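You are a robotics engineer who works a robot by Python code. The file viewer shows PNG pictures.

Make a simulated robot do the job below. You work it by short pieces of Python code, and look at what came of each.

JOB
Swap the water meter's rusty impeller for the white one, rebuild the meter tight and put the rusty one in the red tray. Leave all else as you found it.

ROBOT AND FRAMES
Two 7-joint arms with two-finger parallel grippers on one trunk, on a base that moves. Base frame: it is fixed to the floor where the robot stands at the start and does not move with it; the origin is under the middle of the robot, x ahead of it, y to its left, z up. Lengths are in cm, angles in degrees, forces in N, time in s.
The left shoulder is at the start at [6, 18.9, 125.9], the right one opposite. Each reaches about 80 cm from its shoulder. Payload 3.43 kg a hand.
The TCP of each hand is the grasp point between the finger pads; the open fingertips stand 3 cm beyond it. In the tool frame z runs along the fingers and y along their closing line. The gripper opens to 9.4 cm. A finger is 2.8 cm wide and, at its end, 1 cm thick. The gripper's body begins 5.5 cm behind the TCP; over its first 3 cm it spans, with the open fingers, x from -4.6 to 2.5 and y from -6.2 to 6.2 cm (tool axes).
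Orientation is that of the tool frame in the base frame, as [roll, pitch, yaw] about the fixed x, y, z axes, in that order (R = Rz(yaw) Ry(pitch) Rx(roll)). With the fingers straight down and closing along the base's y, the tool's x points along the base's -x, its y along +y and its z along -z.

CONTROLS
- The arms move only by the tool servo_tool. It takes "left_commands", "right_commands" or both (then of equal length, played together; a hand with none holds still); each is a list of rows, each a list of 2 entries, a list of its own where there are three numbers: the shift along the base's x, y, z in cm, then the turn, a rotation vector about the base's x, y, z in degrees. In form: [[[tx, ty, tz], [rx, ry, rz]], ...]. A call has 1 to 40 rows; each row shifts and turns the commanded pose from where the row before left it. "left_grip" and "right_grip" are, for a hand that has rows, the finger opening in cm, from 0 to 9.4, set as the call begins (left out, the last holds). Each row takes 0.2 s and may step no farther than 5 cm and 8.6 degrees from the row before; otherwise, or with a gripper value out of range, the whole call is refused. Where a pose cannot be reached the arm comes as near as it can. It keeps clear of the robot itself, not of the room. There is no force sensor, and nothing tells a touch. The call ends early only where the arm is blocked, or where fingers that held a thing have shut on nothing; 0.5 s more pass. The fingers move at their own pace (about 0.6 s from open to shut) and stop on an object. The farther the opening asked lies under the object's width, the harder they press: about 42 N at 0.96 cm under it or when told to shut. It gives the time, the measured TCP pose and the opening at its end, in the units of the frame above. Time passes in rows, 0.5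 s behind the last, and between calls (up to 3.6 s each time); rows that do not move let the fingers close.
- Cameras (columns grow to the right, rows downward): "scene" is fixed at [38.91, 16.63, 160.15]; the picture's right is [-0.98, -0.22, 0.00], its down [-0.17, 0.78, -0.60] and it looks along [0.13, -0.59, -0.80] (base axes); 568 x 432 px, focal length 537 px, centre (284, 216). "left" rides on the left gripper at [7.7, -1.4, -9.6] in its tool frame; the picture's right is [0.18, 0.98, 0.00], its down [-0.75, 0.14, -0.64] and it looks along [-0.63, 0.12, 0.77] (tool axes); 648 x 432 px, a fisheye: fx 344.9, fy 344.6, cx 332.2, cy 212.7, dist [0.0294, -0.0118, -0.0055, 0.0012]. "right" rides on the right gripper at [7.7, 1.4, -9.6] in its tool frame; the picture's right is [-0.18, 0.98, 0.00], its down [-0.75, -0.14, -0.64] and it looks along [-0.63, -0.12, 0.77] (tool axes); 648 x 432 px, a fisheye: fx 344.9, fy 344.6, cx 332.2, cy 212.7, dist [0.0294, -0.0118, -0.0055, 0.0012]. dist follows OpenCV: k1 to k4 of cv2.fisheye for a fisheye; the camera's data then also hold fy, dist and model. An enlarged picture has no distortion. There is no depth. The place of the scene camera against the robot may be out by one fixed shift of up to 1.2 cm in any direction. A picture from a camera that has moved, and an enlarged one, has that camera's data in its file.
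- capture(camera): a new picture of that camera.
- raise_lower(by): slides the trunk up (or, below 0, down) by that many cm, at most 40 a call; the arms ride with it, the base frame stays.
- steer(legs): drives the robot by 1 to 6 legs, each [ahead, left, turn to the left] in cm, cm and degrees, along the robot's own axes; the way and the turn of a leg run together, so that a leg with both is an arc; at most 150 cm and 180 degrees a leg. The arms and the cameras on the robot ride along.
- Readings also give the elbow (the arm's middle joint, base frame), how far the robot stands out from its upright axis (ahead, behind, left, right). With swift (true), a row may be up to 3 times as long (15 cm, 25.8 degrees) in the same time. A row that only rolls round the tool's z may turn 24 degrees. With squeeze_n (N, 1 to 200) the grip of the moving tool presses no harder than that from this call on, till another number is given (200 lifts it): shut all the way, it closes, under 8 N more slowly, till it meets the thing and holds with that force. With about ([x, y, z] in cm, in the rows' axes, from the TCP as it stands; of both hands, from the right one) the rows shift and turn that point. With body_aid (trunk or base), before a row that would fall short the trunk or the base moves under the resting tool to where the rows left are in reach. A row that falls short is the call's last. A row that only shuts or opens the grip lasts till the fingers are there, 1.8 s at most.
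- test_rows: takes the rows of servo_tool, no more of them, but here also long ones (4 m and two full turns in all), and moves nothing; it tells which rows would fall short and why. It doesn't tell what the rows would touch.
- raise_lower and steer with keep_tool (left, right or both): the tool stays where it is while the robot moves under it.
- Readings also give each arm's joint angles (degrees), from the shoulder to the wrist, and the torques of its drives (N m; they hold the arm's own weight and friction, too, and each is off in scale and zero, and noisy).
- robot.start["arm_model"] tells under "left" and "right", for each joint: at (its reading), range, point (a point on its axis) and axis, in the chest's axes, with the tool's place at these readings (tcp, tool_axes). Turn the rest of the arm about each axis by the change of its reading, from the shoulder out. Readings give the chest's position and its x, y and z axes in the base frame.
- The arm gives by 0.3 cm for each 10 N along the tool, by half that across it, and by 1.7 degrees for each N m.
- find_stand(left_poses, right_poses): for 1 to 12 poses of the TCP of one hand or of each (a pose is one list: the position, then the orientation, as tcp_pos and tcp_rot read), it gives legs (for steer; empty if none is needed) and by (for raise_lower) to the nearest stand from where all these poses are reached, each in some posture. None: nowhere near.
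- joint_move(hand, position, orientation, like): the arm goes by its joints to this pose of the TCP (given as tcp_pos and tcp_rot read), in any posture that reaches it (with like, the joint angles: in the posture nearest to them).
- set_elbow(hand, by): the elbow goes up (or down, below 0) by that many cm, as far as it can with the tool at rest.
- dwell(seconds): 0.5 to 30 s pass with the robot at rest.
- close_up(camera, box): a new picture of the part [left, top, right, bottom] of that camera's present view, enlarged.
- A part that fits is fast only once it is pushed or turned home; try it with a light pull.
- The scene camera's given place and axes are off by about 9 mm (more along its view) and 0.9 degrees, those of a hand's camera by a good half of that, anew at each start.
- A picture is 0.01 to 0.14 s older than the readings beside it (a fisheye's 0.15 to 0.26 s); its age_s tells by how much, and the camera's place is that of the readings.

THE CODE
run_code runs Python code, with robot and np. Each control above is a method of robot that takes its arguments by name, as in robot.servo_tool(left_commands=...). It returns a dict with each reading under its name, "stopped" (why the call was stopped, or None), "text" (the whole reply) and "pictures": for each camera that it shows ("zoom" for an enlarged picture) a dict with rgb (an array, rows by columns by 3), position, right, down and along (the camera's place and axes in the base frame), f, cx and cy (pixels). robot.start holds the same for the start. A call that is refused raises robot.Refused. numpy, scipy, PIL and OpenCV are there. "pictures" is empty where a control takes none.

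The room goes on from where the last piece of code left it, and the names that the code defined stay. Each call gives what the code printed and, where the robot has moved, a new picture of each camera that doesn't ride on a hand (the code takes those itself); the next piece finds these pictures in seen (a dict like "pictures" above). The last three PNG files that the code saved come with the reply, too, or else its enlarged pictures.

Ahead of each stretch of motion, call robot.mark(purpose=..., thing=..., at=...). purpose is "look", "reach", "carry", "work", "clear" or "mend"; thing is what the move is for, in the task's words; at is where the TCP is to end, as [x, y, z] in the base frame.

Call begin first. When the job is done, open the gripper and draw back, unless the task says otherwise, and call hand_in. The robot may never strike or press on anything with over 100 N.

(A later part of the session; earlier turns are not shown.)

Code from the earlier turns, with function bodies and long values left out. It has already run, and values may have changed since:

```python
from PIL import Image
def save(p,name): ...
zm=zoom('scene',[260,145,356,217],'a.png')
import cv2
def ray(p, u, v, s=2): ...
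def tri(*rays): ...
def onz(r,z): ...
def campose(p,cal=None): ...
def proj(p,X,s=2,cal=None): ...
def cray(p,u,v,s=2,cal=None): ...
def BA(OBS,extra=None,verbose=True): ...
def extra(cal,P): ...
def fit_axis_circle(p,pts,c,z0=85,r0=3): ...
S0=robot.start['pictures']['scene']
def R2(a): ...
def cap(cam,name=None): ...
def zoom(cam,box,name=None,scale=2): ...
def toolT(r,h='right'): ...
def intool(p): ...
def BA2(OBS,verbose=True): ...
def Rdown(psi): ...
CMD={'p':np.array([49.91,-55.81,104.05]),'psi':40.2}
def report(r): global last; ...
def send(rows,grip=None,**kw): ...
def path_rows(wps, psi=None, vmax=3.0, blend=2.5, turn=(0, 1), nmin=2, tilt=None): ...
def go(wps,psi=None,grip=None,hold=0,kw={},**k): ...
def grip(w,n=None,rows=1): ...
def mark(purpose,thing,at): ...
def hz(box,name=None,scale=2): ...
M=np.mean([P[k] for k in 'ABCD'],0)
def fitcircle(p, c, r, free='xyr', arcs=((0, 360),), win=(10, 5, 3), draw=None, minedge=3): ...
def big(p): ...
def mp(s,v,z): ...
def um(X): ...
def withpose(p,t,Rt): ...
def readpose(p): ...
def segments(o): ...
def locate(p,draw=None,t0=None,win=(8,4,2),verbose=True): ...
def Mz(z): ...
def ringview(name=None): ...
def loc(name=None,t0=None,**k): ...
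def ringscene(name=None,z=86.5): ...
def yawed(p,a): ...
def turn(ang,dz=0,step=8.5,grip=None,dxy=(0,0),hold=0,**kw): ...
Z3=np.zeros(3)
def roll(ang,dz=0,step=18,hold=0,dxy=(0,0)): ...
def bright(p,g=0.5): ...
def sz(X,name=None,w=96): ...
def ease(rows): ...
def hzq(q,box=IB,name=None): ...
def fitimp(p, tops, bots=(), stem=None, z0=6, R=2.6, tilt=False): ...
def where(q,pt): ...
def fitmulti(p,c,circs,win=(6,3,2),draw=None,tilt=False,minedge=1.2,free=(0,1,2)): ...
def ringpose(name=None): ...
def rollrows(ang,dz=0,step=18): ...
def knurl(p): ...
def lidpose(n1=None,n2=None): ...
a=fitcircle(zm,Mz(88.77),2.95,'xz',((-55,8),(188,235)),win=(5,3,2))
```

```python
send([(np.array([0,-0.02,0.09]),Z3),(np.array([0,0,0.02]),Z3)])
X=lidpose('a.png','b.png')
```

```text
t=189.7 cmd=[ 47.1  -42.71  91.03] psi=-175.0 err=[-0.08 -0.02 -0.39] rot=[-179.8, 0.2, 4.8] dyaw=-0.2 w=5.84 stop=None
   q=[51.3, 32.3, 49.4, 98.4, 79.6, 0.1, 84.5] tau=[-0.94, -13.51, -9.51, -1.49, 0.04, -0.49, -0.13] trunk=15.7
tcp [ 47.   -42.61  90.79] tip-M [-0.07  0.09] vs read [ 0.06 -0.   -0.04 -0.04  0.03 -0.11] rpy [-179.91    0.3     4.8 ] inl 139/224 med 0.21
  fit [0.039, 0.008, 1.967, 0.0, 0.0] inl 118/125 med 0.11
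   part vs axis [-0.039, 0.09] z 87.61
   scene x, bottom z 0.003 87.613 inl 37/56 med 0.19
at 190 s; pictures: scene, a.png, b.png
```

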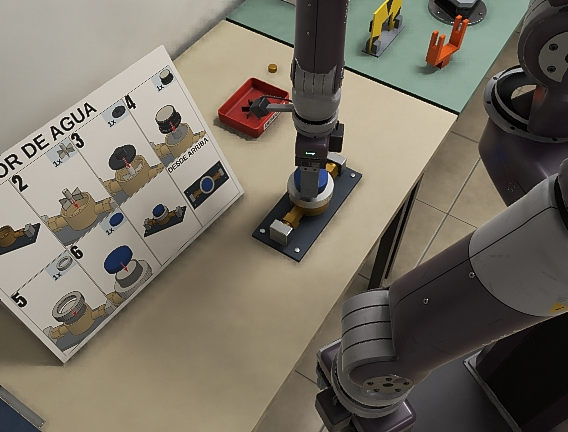

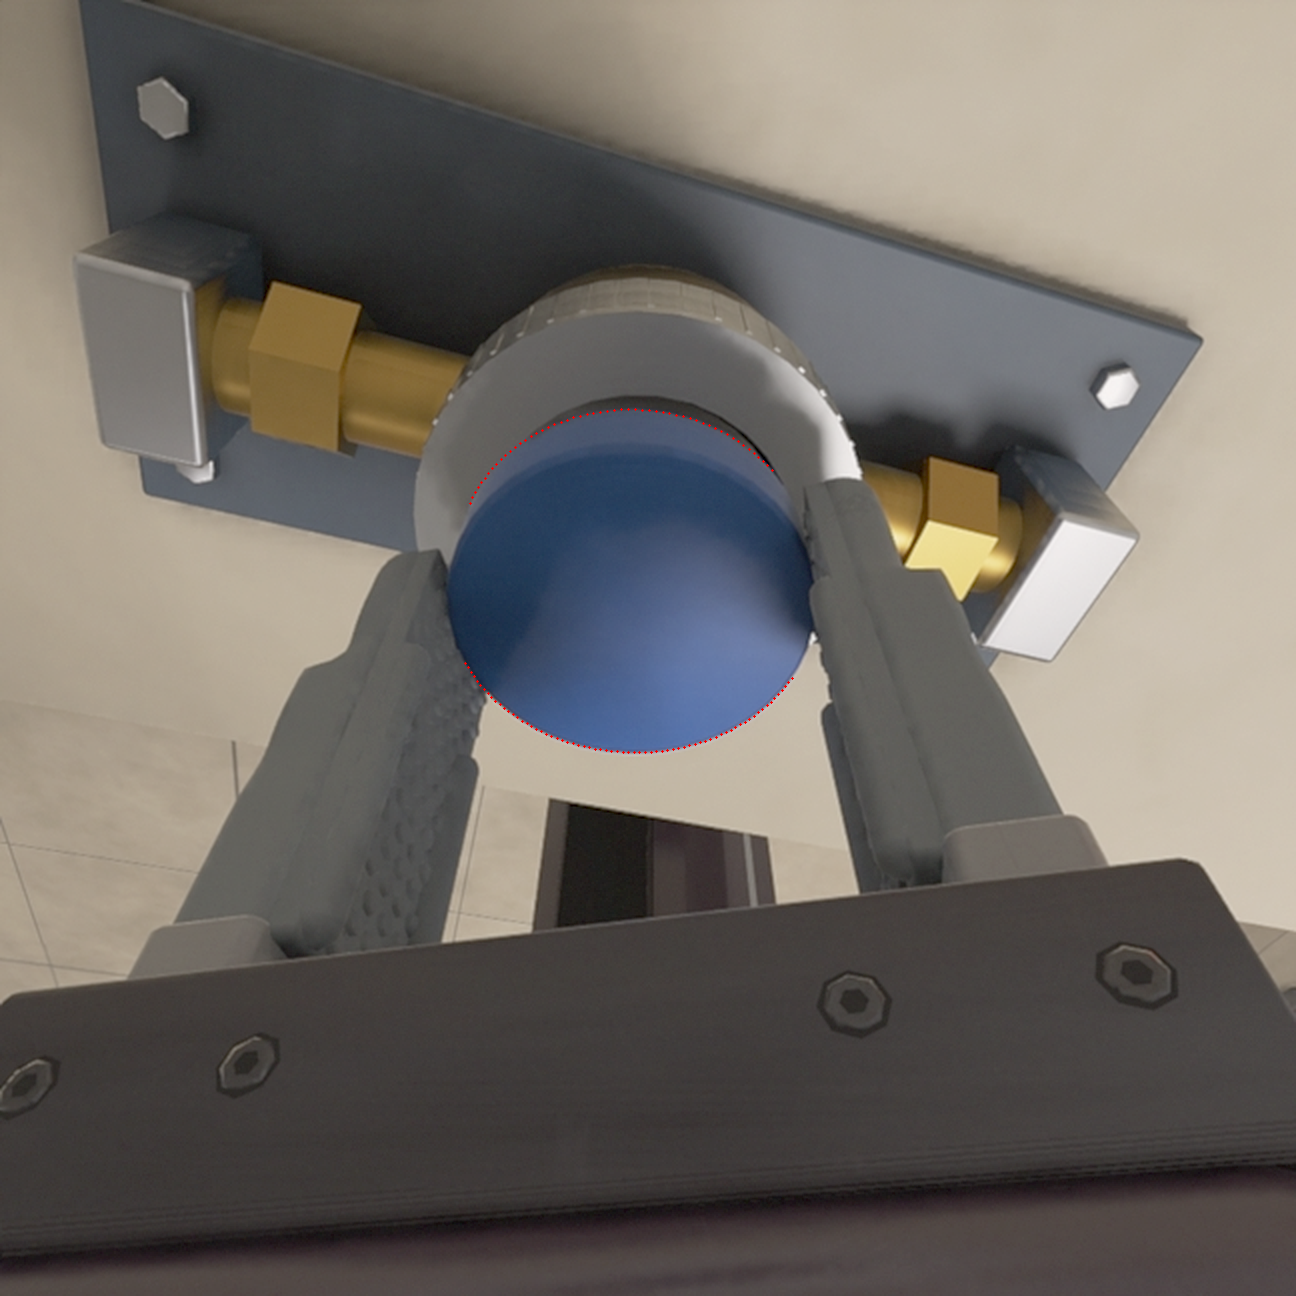

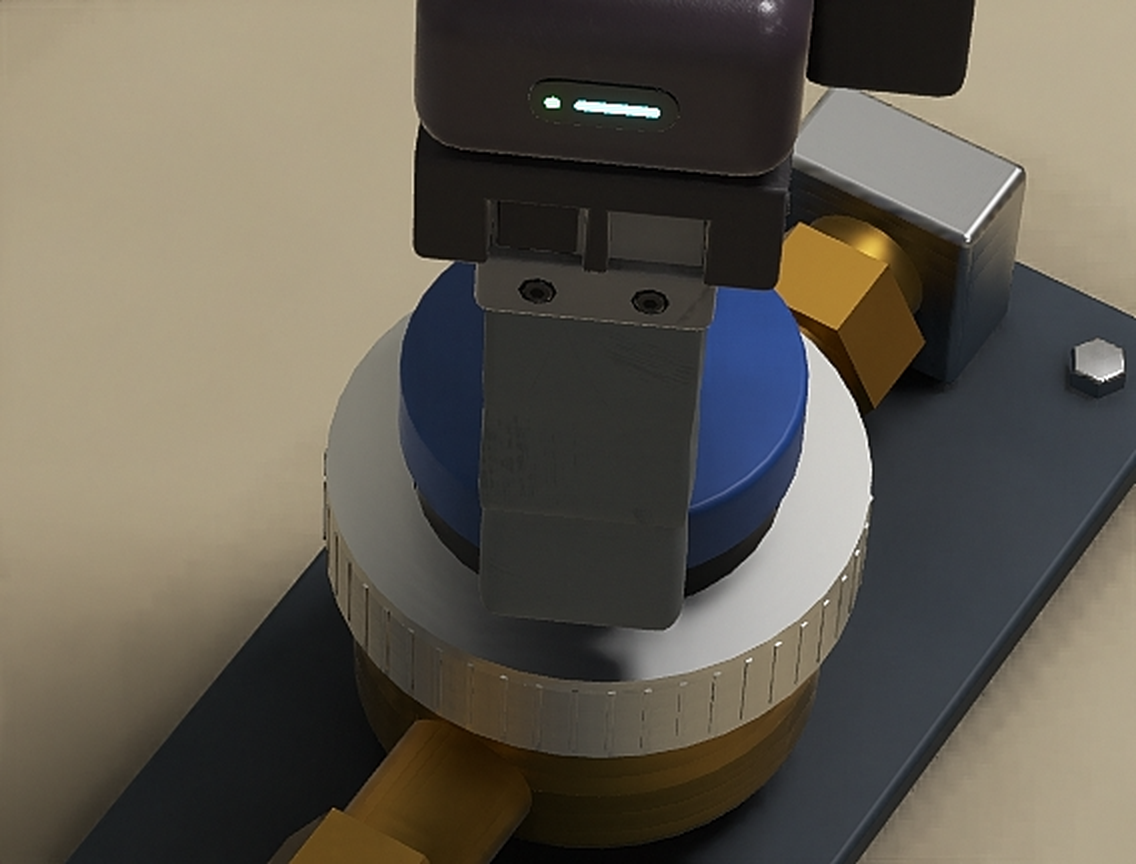

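```python
send([(np.array([0,-0.05,-0.2]),Z3),(np.array([0,0,-0.1]),Z3)])
END=[44,-54,104]
mark('clear',"water meter's blue lid",END)
grip(9.4)
p0=CMD['p']
rows=path_rows([[p0[0],p0[1],98],END],None,blend=4)
t=robot.test_rows(right_commands=[[t.tolist(),w.tolist()] for t,w in rows])['text']; print(t)
assert 'every row' in t
send(rows)
sf=zoom('scene',[260,145,356,217],'a.png')
for nm,s in (('start',zm),('end',sf)):
    print(nm,'lid top',fitcircle(s,Mz(88.78),2.95,'xz',((200,350),),win=(5,3,2))[0].round(3).tolist(),'lid bot',fitcircle(s,Mz(87.57),2.98,'z',((30,160),),win=(5,3,2))[0][2].round(3),
          'ring',fitcircle(s,Mz(86.5),4.03,'z',((10,190),),win=(6,3,2))[0][2].round(3),fitcircle(s,Mz(84.66),4.04,'z',((35,160),),win=(6,3,2))[0][2].round(3))
zoom('scene',[200,40,350,150],'b.png')
S1=cap('scene')
Image.fromarray(np.hstack([np.asarray(S0['rgb']),np.asarray(S1['rgb'])]).astype(np.uint8)).save('c.png')
```

```text
t=190.4 cmd=[ 47.1  -42.76  90.73] psi=-175.0 err=[-0.03 -0.02  0.06] rot=[-179.8, 0.0, 4.8] dyaw=-0.2 w=5.84 stop=None
   q=[51.6, 32.4, 49.2, 98.3, 79.4, 0.1, 84.3] tau=[-0.46, -9.38, -4.94, -0.57, -0.08, -0.48, -0.26] trunk=15.7
t=190.9 cmd=[ 47.1  -42.76  90.73] psi=-175.0 err=[-0.11  0.01 -0.25] rot=[-179.8, 0.1, 4.8] dyaw=-0.2 w=9.44 stop=None
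   q=[51.6, 32.5, 49.6, 97.9, 79.4, 0.1, 84.3] tau=[-1.45, -11.42, -6.53, -0.96, 0.06, -0.29, -0.11] trunk=15.7
every row is in reach
t=194.0 cmd=[ 44. -54. 104.] psi=-175.0 err=[-0.11 -0.01  0.11] rot=[-179.8, 0.1, 4.8] dyaw=-0.2 w=9.44 stop=None
   q=[74.6, 36.6, -5.4, 136.9, 0.6, 11.9, 140.2] tau=[-1.24, -10.35, -6.18, -2.66, -0.08, -0.21, -0.18] trunk=15.7
start lid top [47.034, -42.695, 88.78, 2.95] lid bot 87.574 ring 86.487 84.659
end lid top [47.079, -42.695, 88.882, 2.95] lid bot 87.673 ring 86.489 84.659
at 194 s; pictures: scene, a.png, b.png, c.png
```

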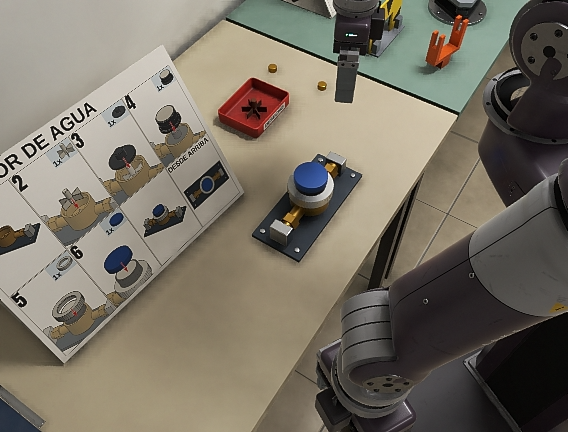

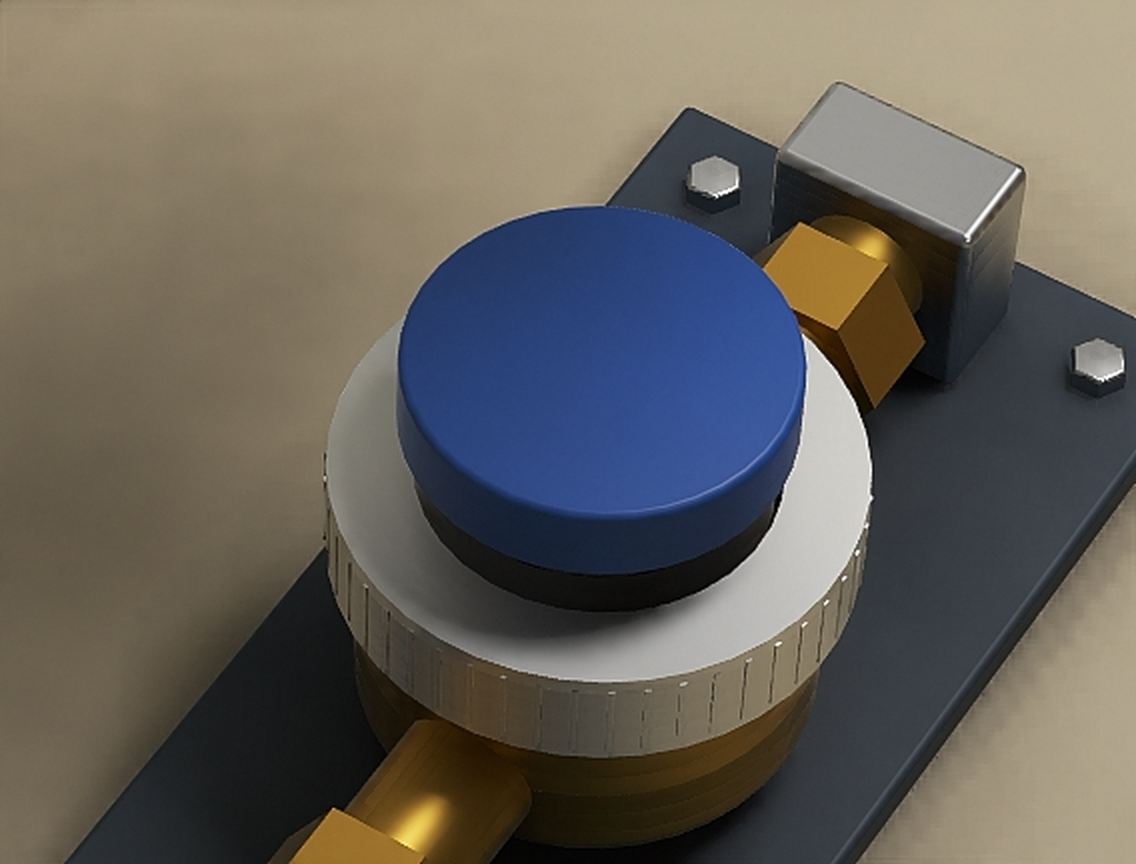

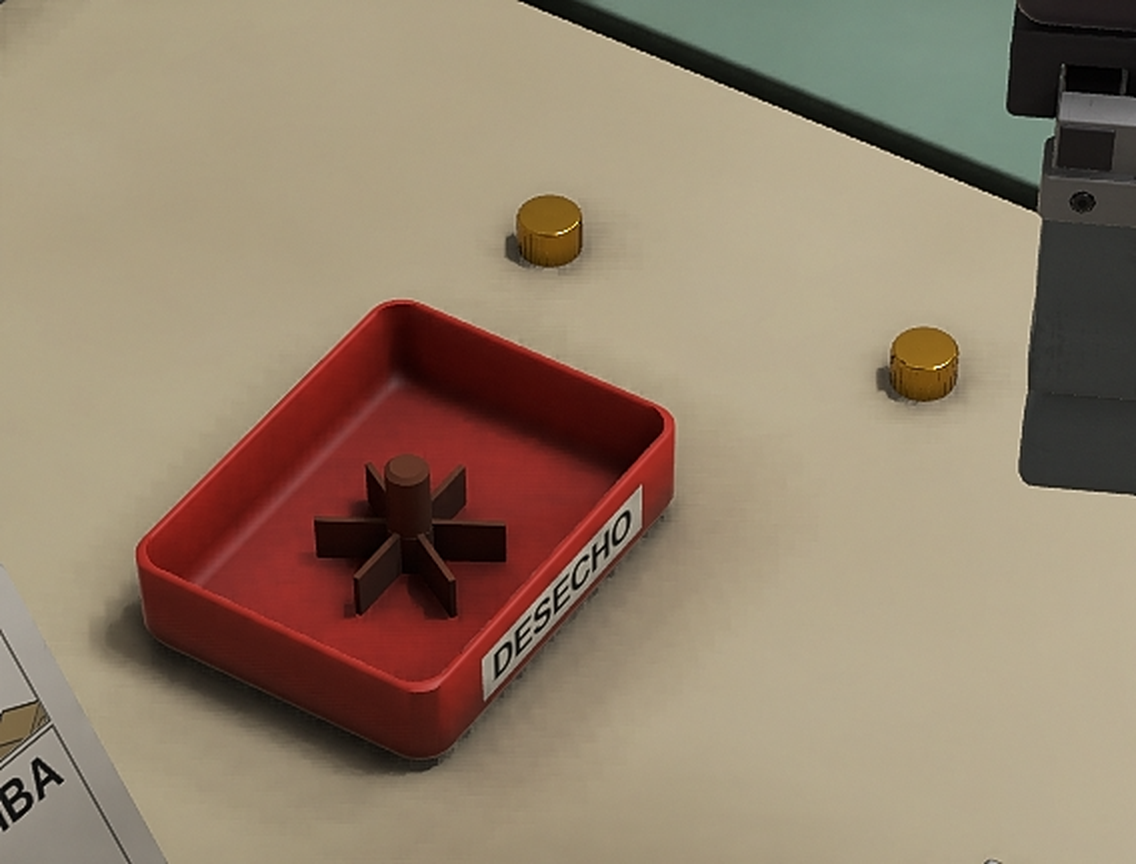

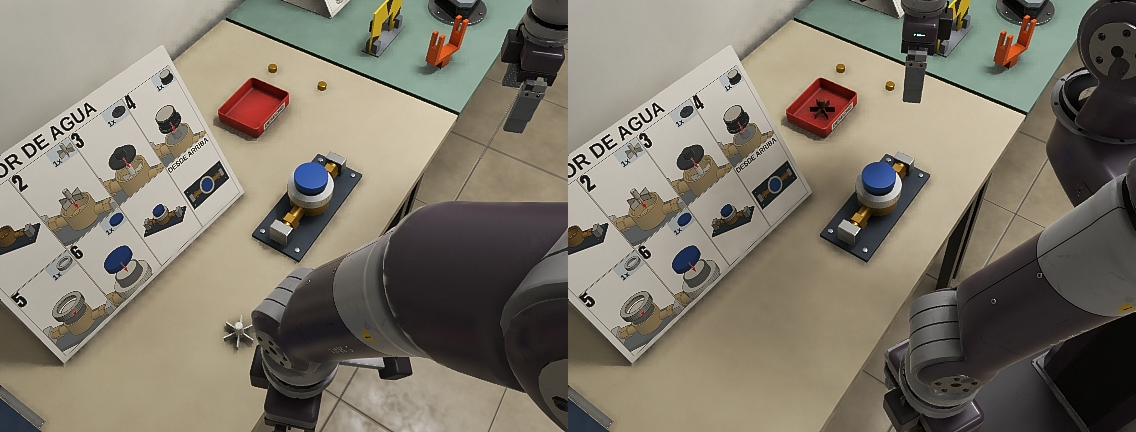

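```python
pf=cap('right','c.png'); u,v=proj(pf,Mz(87),1); print(u,v)
p=hz([max(0,u-60),max(0,v-60),u+60,max(0,v-60)+120]); print(p['age_s'])
d=bright(p,.7)
for c,r_ in ((Mz(86.49),4.03),(Mz(88.76),2.95),(Mz(87.57),2.98)):
    for a in range(0,360,30):
        q=proj(p,c+r_*np.array([np.cos(np.radians(a)),np.sin(np.radians(a)),0])); cv2.circle(d,(int(q[0]),int(q[1])),3,(255,0,0),-1)
        if r_>4: cv2.putText(d,str(a),(int(q[0]),int(q[1])),0,0.6,(0,255,0),1)
Image.fromarray(d).save('a.png'); pend=p
```

```text
182.96272026107866 55.108687538086684
0.209
at 194 s; pictures: c.png, a.png
```

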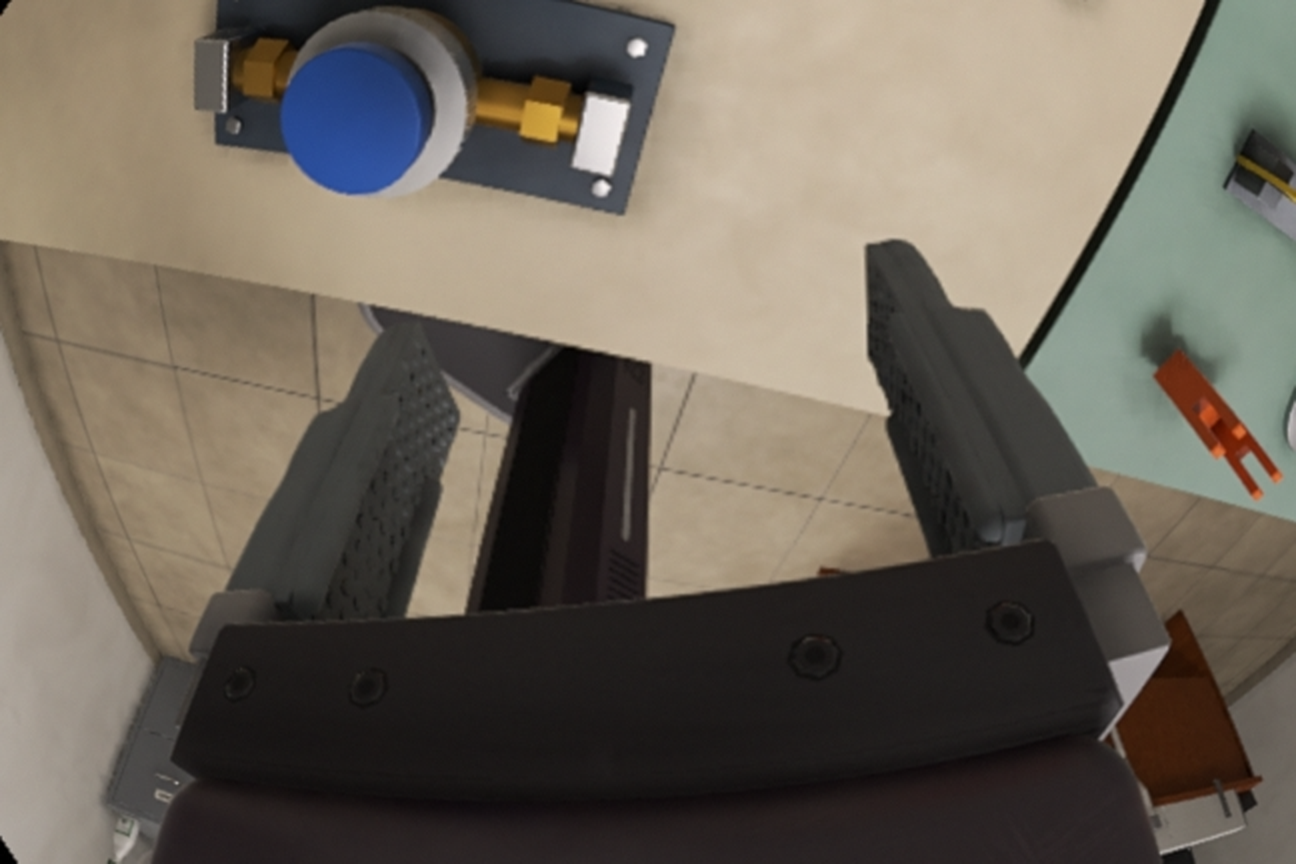

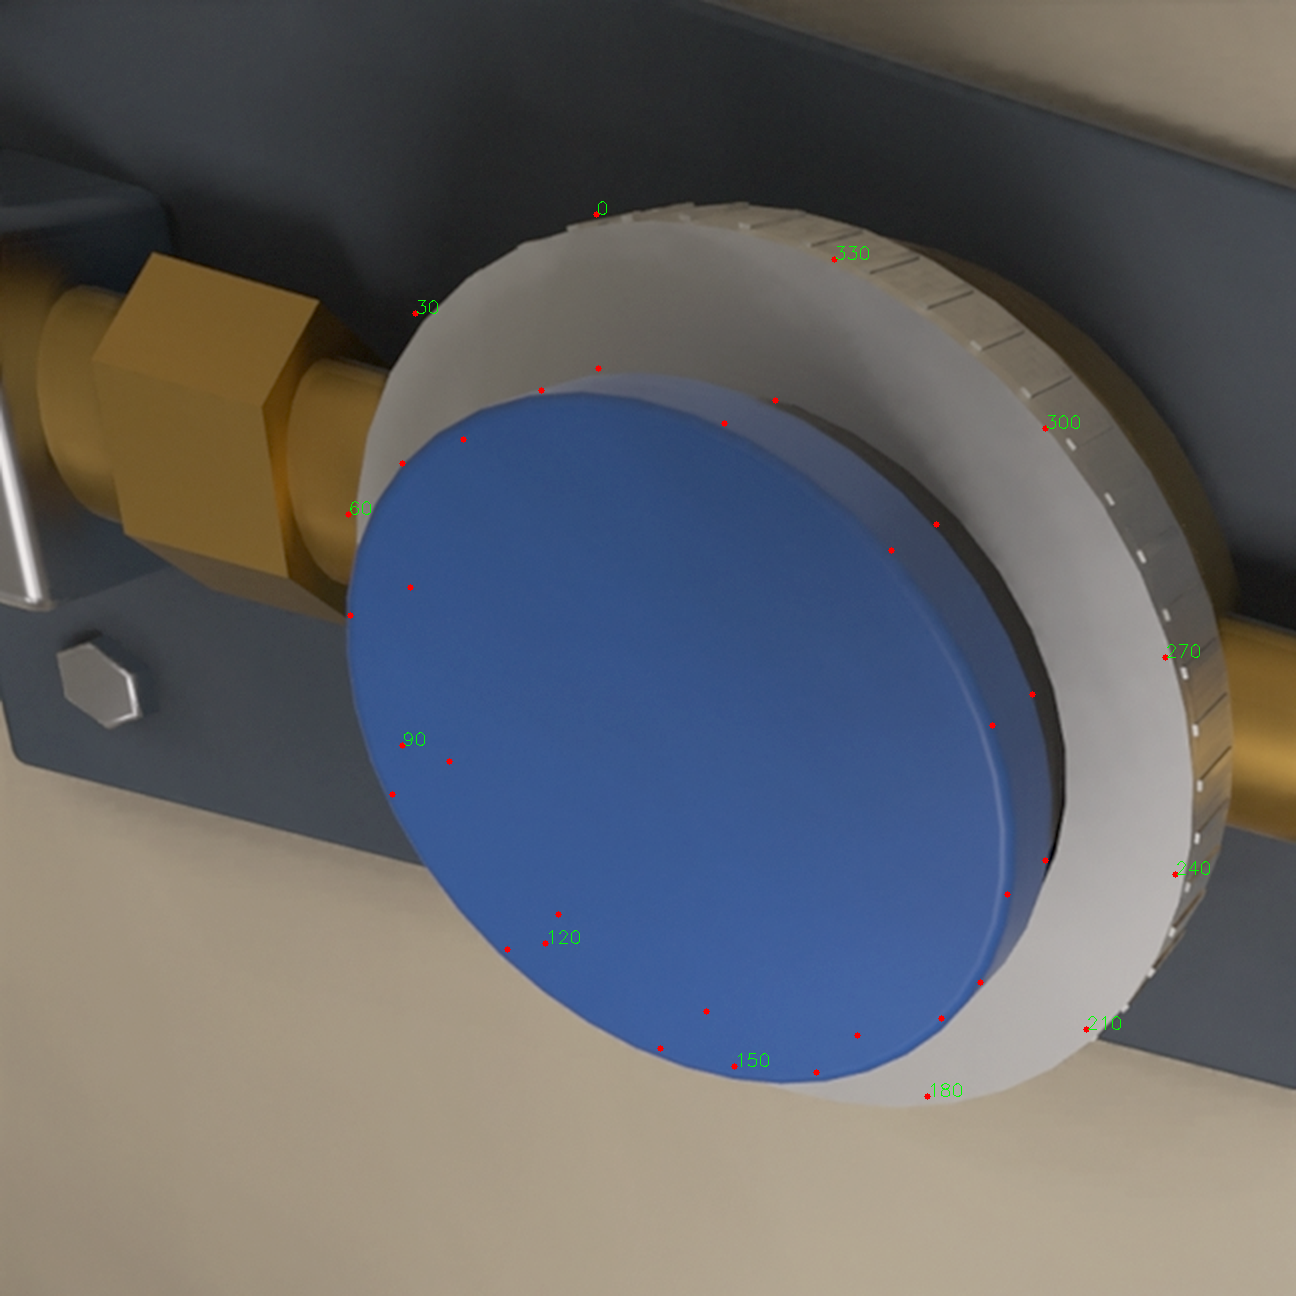

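```python
d=big(pend)
Image.fromarray(d).save('a0.png')
r=fitcircle(pend,Mz(86.49),4.03,'xy',((5,55),(175,350)),win=(10,5,2),draw=d); print(r)
off=r[0][:3]-Mz(86.49); print('off',off)
a=fitcircle(pend,Mz(88.76)+off,2.95,'xy',((20,190),),win=(8,4,2),draw=d); print(a, a[0][:3]-Mz(88.76)-off)
b=fitcircle(pend,Mz(87.57)+off,2.98,'xy',((215,350),),win=(8,4,2),draw=d); print(b, b[0][:3]-Mz(87.57)-off)
Image.fromarray(d).save('a1.png')
```

```text
(array([ 46.97, -42.75,  86.49,   4.03]), 'inl 72/113 med 0.45')
off [-0.08 -0.06  0.  ]
(array([ 46.98, -42.62,  88.76,   2.95]), 'inl 66/85 med 0.22') [0.01 0.14 0.  ]
(array([ 46.99, -42.68,  87.57,   2.98]), 'inl 62/68 med 0.19') [0.03 0.07 0.  ]
at 194 s; pictures: a0.png, a1.png
```

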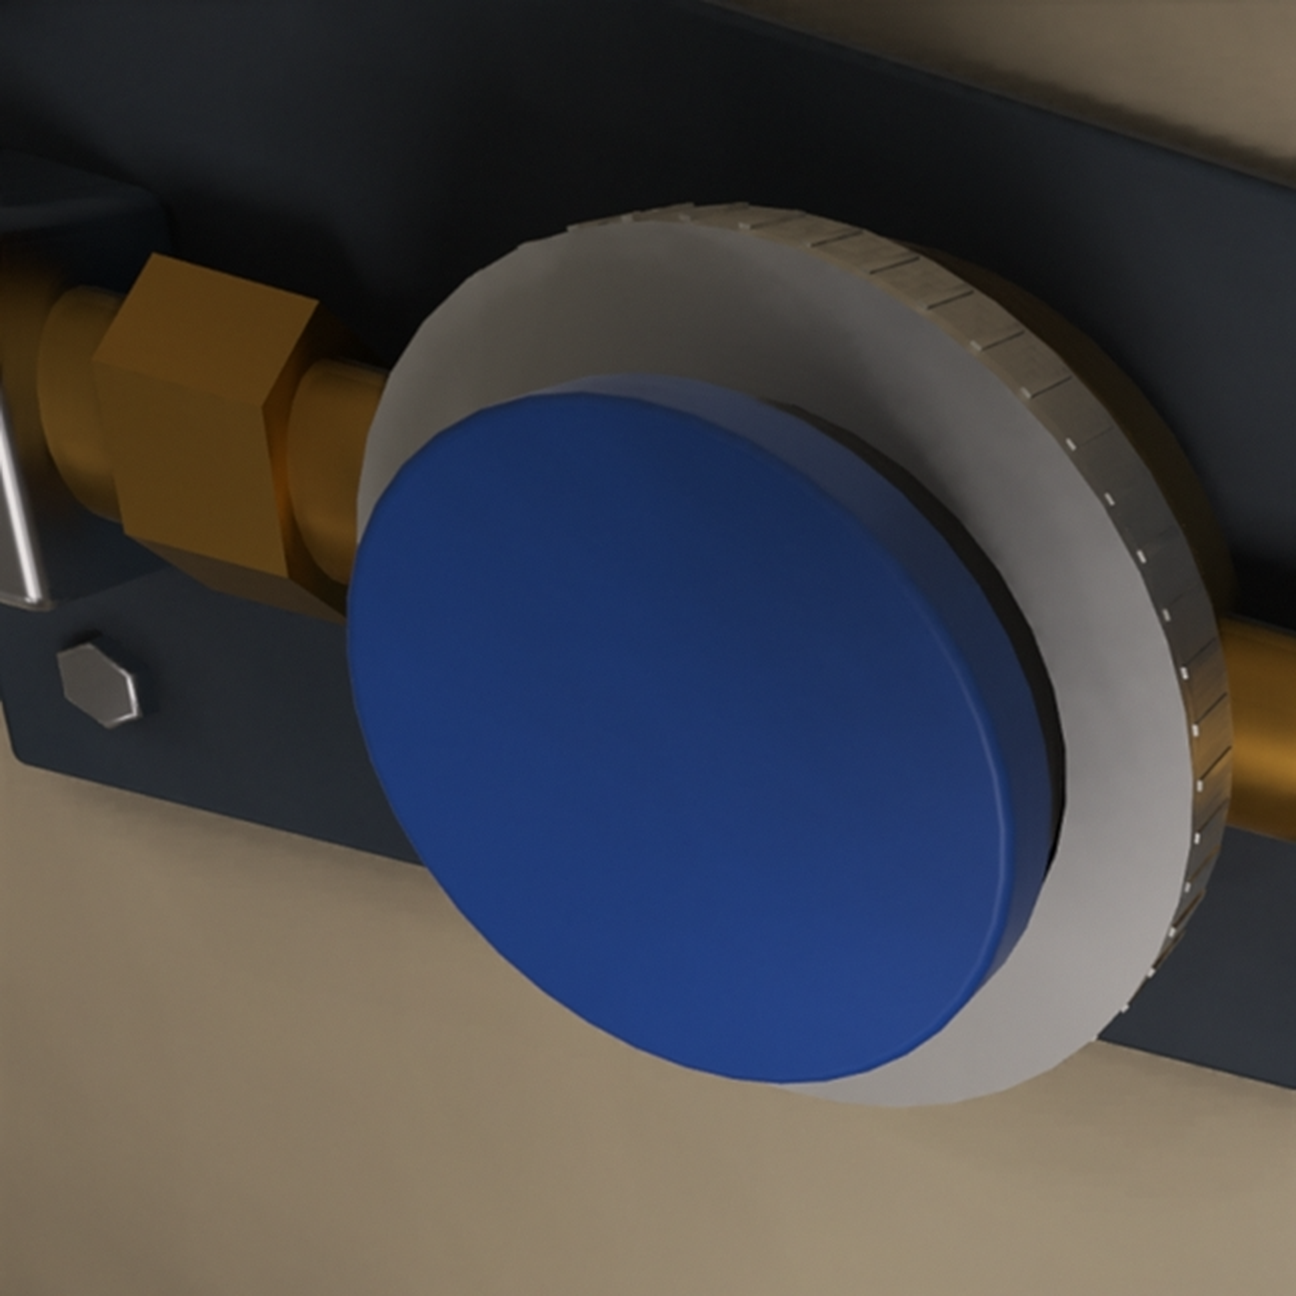

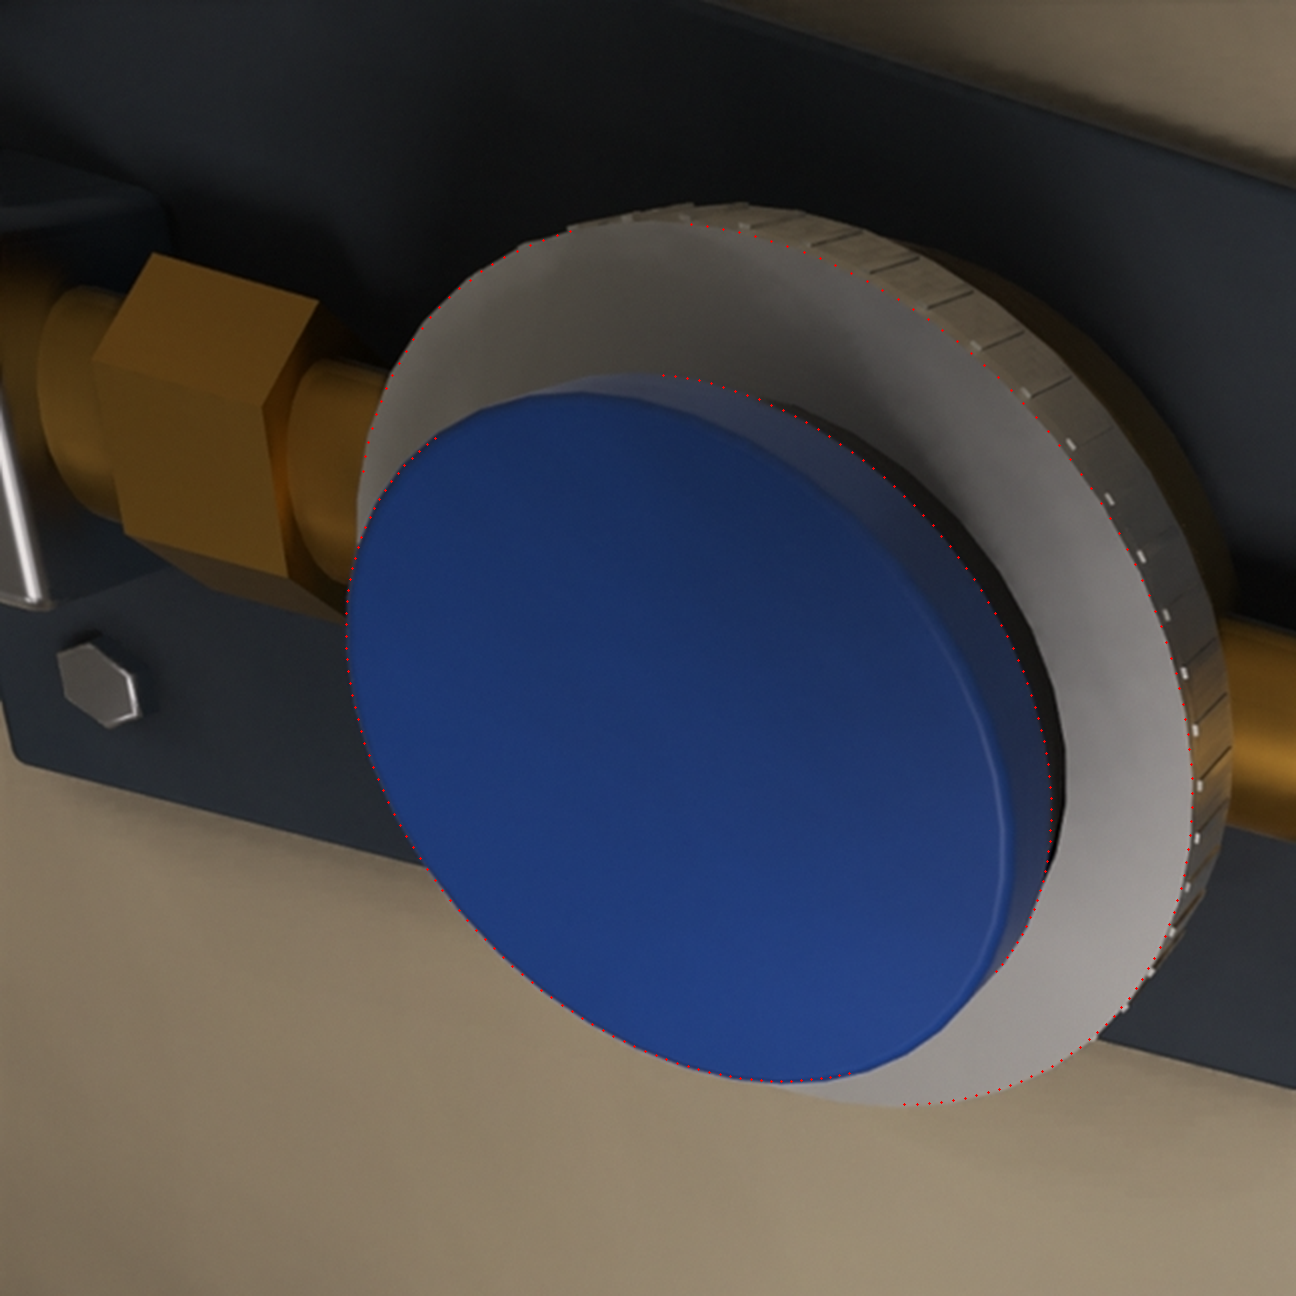

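```python
pics=[(k,v.get('cam'),v.get('st'),v.get('cmd')) for k,v in list(globals().items()) if isinstance(v,dict) and 'rgb' in v]
for x in pics: print(x)
for free in ['xy','xyr']:
    print('ring',fitcircle(pend,Mz(86.49)+off,4.03,free,((-5,70),(175,355)),win=(6,3,2)))
    print('ring2',fitcircle(pend,Mz(86.49)+off,4.03,free,((20,70),(165,205)),win=(6,3,2)))
    print('lidtop',fitcircle(pend,a[0][:3],2.95,free,((10,195),),win=(6,3,2)))
    print('lidbot',fitcircle(pend,b[0][:3],2.98,free,((205,365),),win=(6,3,2)))
np.set_printoptions(precision=3,suppress=True)
for nm,s in [('start',zm),('end',sf),('now',zoom('scene',[260,145,356,217],'b1.png'))]:
    print(nm)
    print('  ring',fitcircle(s,Mz(86.49),4.03,'xy',((10,190),),win=(6,3,2)))
    print('  lid far top',fitcircle(s,Mz(88.76),2.95,'xy',((190,370),),win=(6,3,2)))
    print('  lid near bot',fitcircle(s,Mz(87.57),2.98,'xy',((20,175),),win=(6,3,2)))
Image.fromarray(big(zm)).save('b0.png')
```

```text
('L0', 'left', None, None)
('R0', 'right', 0, None)
('zm', 'scene', None, None)
('zi', 'scene', None, None)
('zb', 'scene', None, None)
('zl', 'left', None, None)
('zr', 'right', 0, None)
('zr2', 'right', 0, None)
('p', 'right', 95, (array([ 44., -54., 104.]), -175.0))
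('zs3', 'scene', None, None)
('zr3', 'right', 0, None)
('zs4', 'scene', None, None)
('S0', 'scene', None, None)
('R1', 'right', 1, None)
('z1', 'right', 1, None)
('z1s', 'scene', None, None)
('z1i', 'right', 1, None)
('zf1', 'right', 1, None)
('zf2', 'right', 1, None)
('zf3', 'right', 1, None)
('z2', 'right', 2, (array([ 47.07, -42.71,  94.  ]), 0.0))
('z2s', 'scene', None, None)
('z2r', 'right', 2, (array([ 47.07, -42.71,  94.  ]), 0.0))
('g_lid', 'right', 4, (array([ 47.05, -42.69,  90.75]), 0.0))
('s', 'scene', None, None)
('u_lid', 'right', 5, (array([ 47.05, -42.69,  93.5 ]), 0.0))
('s_reg', 'scene', None, None)
('z3', 'right', 8, (array([ 47.05, -42.69,  91.5 ]), -170.0))
('z3raw', 'right', 8, (array([ 47.05, -42.69,  91.5 ]), -170.0))
('g2', 'right', 16, (array([ 47.1 , -42.6 ,  87.96]), -130.99999999999994))
('g3', 'right', 21, (array([ 47.1 , -42.6 ,  88.09]), -227.49999999999994))
('u_ring', 'right', 23, (array([ 47.1 , -42.6 ,  93.15]), -27.49999999999997))
('s_reg2', 'scene', None, None)
('s_ringp', 'scene', None, None)
('g_reg', 'right', 28, (array([ 47.07, -42.72,  89.95]), 0.0))
('u_reg', 'right', 29, (array([ 47.07, -42.72,  94.15]), 0.0))
('su_reg', 'scene', None, None)
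('s_pl', 'scene', None, None)
('r_reg', 'right', 31, (array([ 48.8 , -25.  ,  84.52]), 0.0))
('w_imp1', 'right', 31, (array([ 48.8 , -25.  ,  84.52]), 0.0))
('a_pl', 'right', 32, (array([ 47.05, -42.69,  91.2 ]), 0.0))
('g_pl', 'right', 34, (array([ 47.05, -42.69,  88.95]), 0.0))
('u_pl', 'right', 35, (array([ 47.05, -42.69,  92.75]), 0.0))
('su_pl', 'scene', None, None)
('s_ru', 'scene', None, None)
('r_pl', 'right', 37, (array([ 57.8, -27.5,  83.9]), 0.0))
('a_ru', 'right', 38, (array([ 47.05, -42.69,  90.4 ]), 0.0))
('a_ruz', 'right', 38, (array([ 47.05, -42.69,  90.4 ]), 0.0))
('s_plp', 'scene', None, None)
('g_ru', 'right', 40, (array([ 47.05, -42.69,  88.3 ]), 0.0))
('g_ruz', 'right', 40, (array([ 47.05, -42.69,  88.3 ]), 0.0))
('u_ru', 'right', 41, (array([ 47.05, -42.69,  92.7 ]), 0.0))
('u_ruz', 'right', 41, (array([ 47.05, -42.69,  92.7 ]), 0.0))
('su_ru', 'scene', None, None)
('R1r', 'right', 1, None)
('s_tr0', 'scene', None, None)
('s_empty', 'scene', None, None)
('a_w', 'right', 44, (array([ 52.96, -15.56,  87.6 ]), 0.0))
('s_tr1', 'scene', None, None)
('g_w', 'right', 46, (array([ 52.98, -15.55,  84.94]), 0.0))
('pz', 'right', 49, (array([ 46.83, -42.68,  88.06]), 0.0))
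('s_wh', 'scene', None, None)
('s_pl2', 'scene', None, None)
('s_reg3', 'scene', None, None)
('g4', 'right', 77, (array([ 47.09, -42.71,  88.01]), 309.9000000000002))
('s_reg4', 'scene', None, None)
('sf', 'scene', None, None)
('S1', 'scene', None, None)
('pf', 'right', None, None)
('pend', 'right', 95, (array([ 44., -54., 104.]), -175.0))
ring (array([ 46.97, -42.75,  86.49,   4.03]), 'inl 79/128 med 0.43')
ring2 (array([ 46.95, -42.72,  86.49,   4.03]), 'inl 37/45 med 0.38')
lidtop (array([ 46.98, -42.62,  88.76,   2.95]), 'inl 66/93 med 0.20')
lidbot (array([ 46.99, -42.68,  87.57,   2.98]), 'inl 72/80 med 0.18')
ring (array([ 46.96, -42.74,  86.49,   4.04]), 'inl 112/128 med 0.19')
ring2 (array([ 46.96, -42.74,  86.49,   4.04]), 'inl 43/45 med 0.19')
lidtop (array([ 46.98, -42.65,  88.76,   2.98]), 'inl 93/93 med 0.19')
lidbot (array([ 46.99, -42.68,  87.57,   2.99]), 'inl 73/80 med 0.18')
start
  ring (array([ 47.039, -42.693,  86.49 ,   4.03 ]), 'inl 87/90 med 0.18')
  lid far top (array([ 47.04 , -42.712,  88.76 ,   2.95 ]), 'inl 89/90 med 0.19')
  lid near bot (array([ 47.041, -42.699,  87.57 ,   2.98 ]), 'inl 72/78 med 0.19')
end
  ring (array([ 47.039, -42.694,  86.49 ,   4.03 ]), 'inl 87/90 med 0.20')
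  lid far top (array([ 47.098, -42.802,  88.76 ,   2.95 ]), 'inl 86/90 med 0.21')
  lid near bot (array([ 47.098, -42.771,  87.57 ,   2.98 ]), 'inl 73/78 med 0.19')
now
  ring (array([ 47.039, -42.694,  86.49 ,   4.03 ]), 'inl 87/90 med 0.20')
  lid far top (array([ 47.098, -42.802,  88.76 ,   2.95 ]), 'inl 87/90 med 0.20')
  lid near bot (array([ 47.098, -42.771,  87.57 ,   2.98 ]), 'inl 73/78 med 0.19')
at 194 s; pictures: b1.png, b0.png
```

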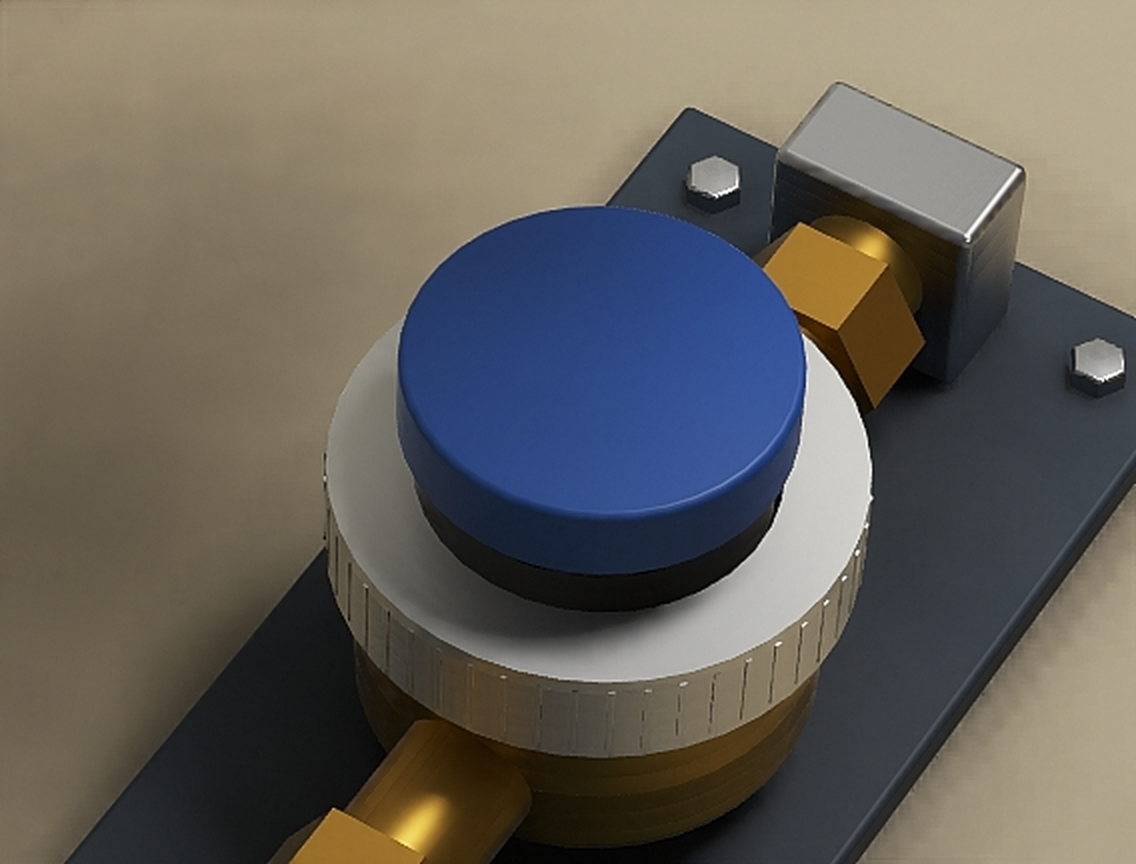

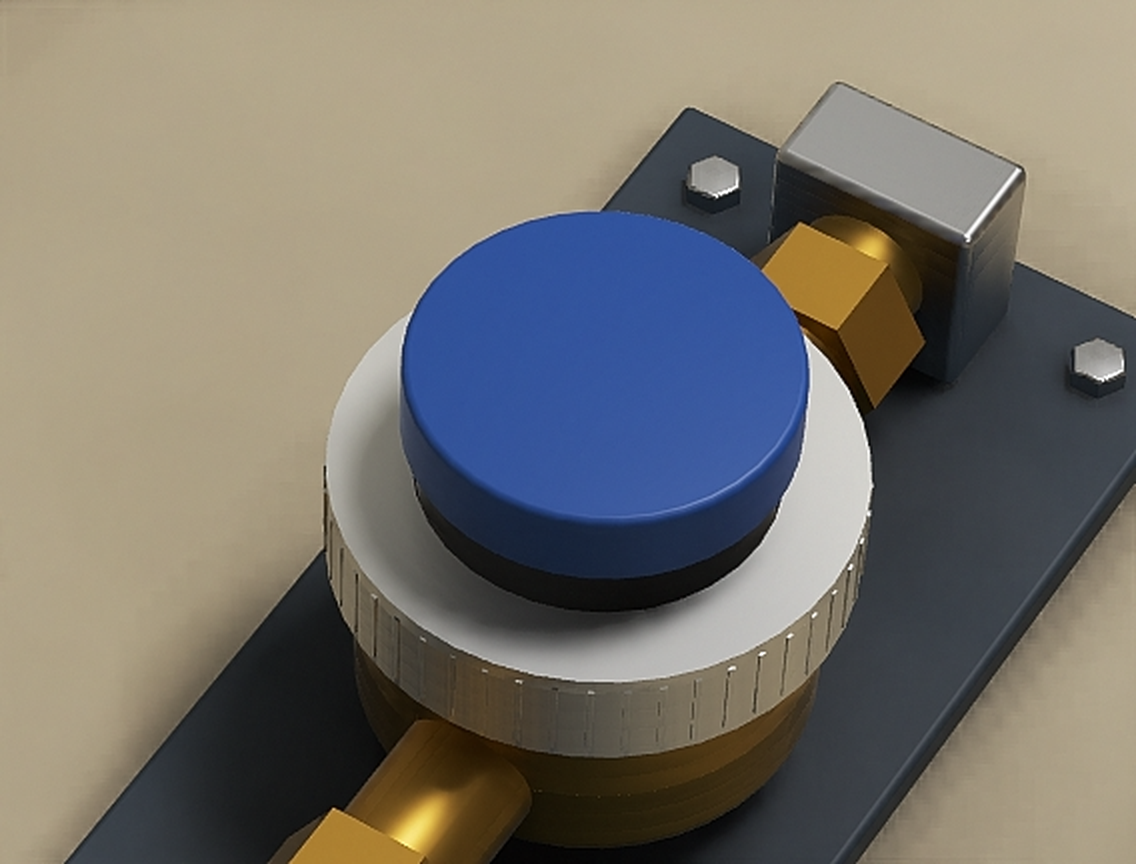

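```python
G=np.array([47.10,-42.68,90.86])
mark('mend','blue lid',G)
r=send(ease(path_rows([[G[0],G[1],95.5],G],vmax=3.0)),7.6)
q=loc('c0.png')
s=zoom('scene',[260,145,356,217],'c1.png')
q0,s0=q,s
```

```text
t=196.9 cmd=[ 47.1  -42.68  90.86] psi=-175.0 err=[ 0.   -0.06 -0.13] rot=[-179.8, 0.2, 4.8] dyaw=-0.2 w=7.66 stop=None
   q=[51.4, 56.8, 6.2, 125.9, -0.7, -8.7, 164.6] tau=[-0.83, -12.42, -5.72, 0.09, 0.02, -0.28, -0.2] trunk=15.9
tcp [ 47.082 -42.68   90.867] tip-M [0.011 0.027] vs read [ 0.052 -0.072 -0.062 -0.045  0.025 -0.09 ] rpy [-179.717    0.411    4.791] inl 93/182 med 0.20
at 197 s; pictures: scene, c0.png, c1.png
```

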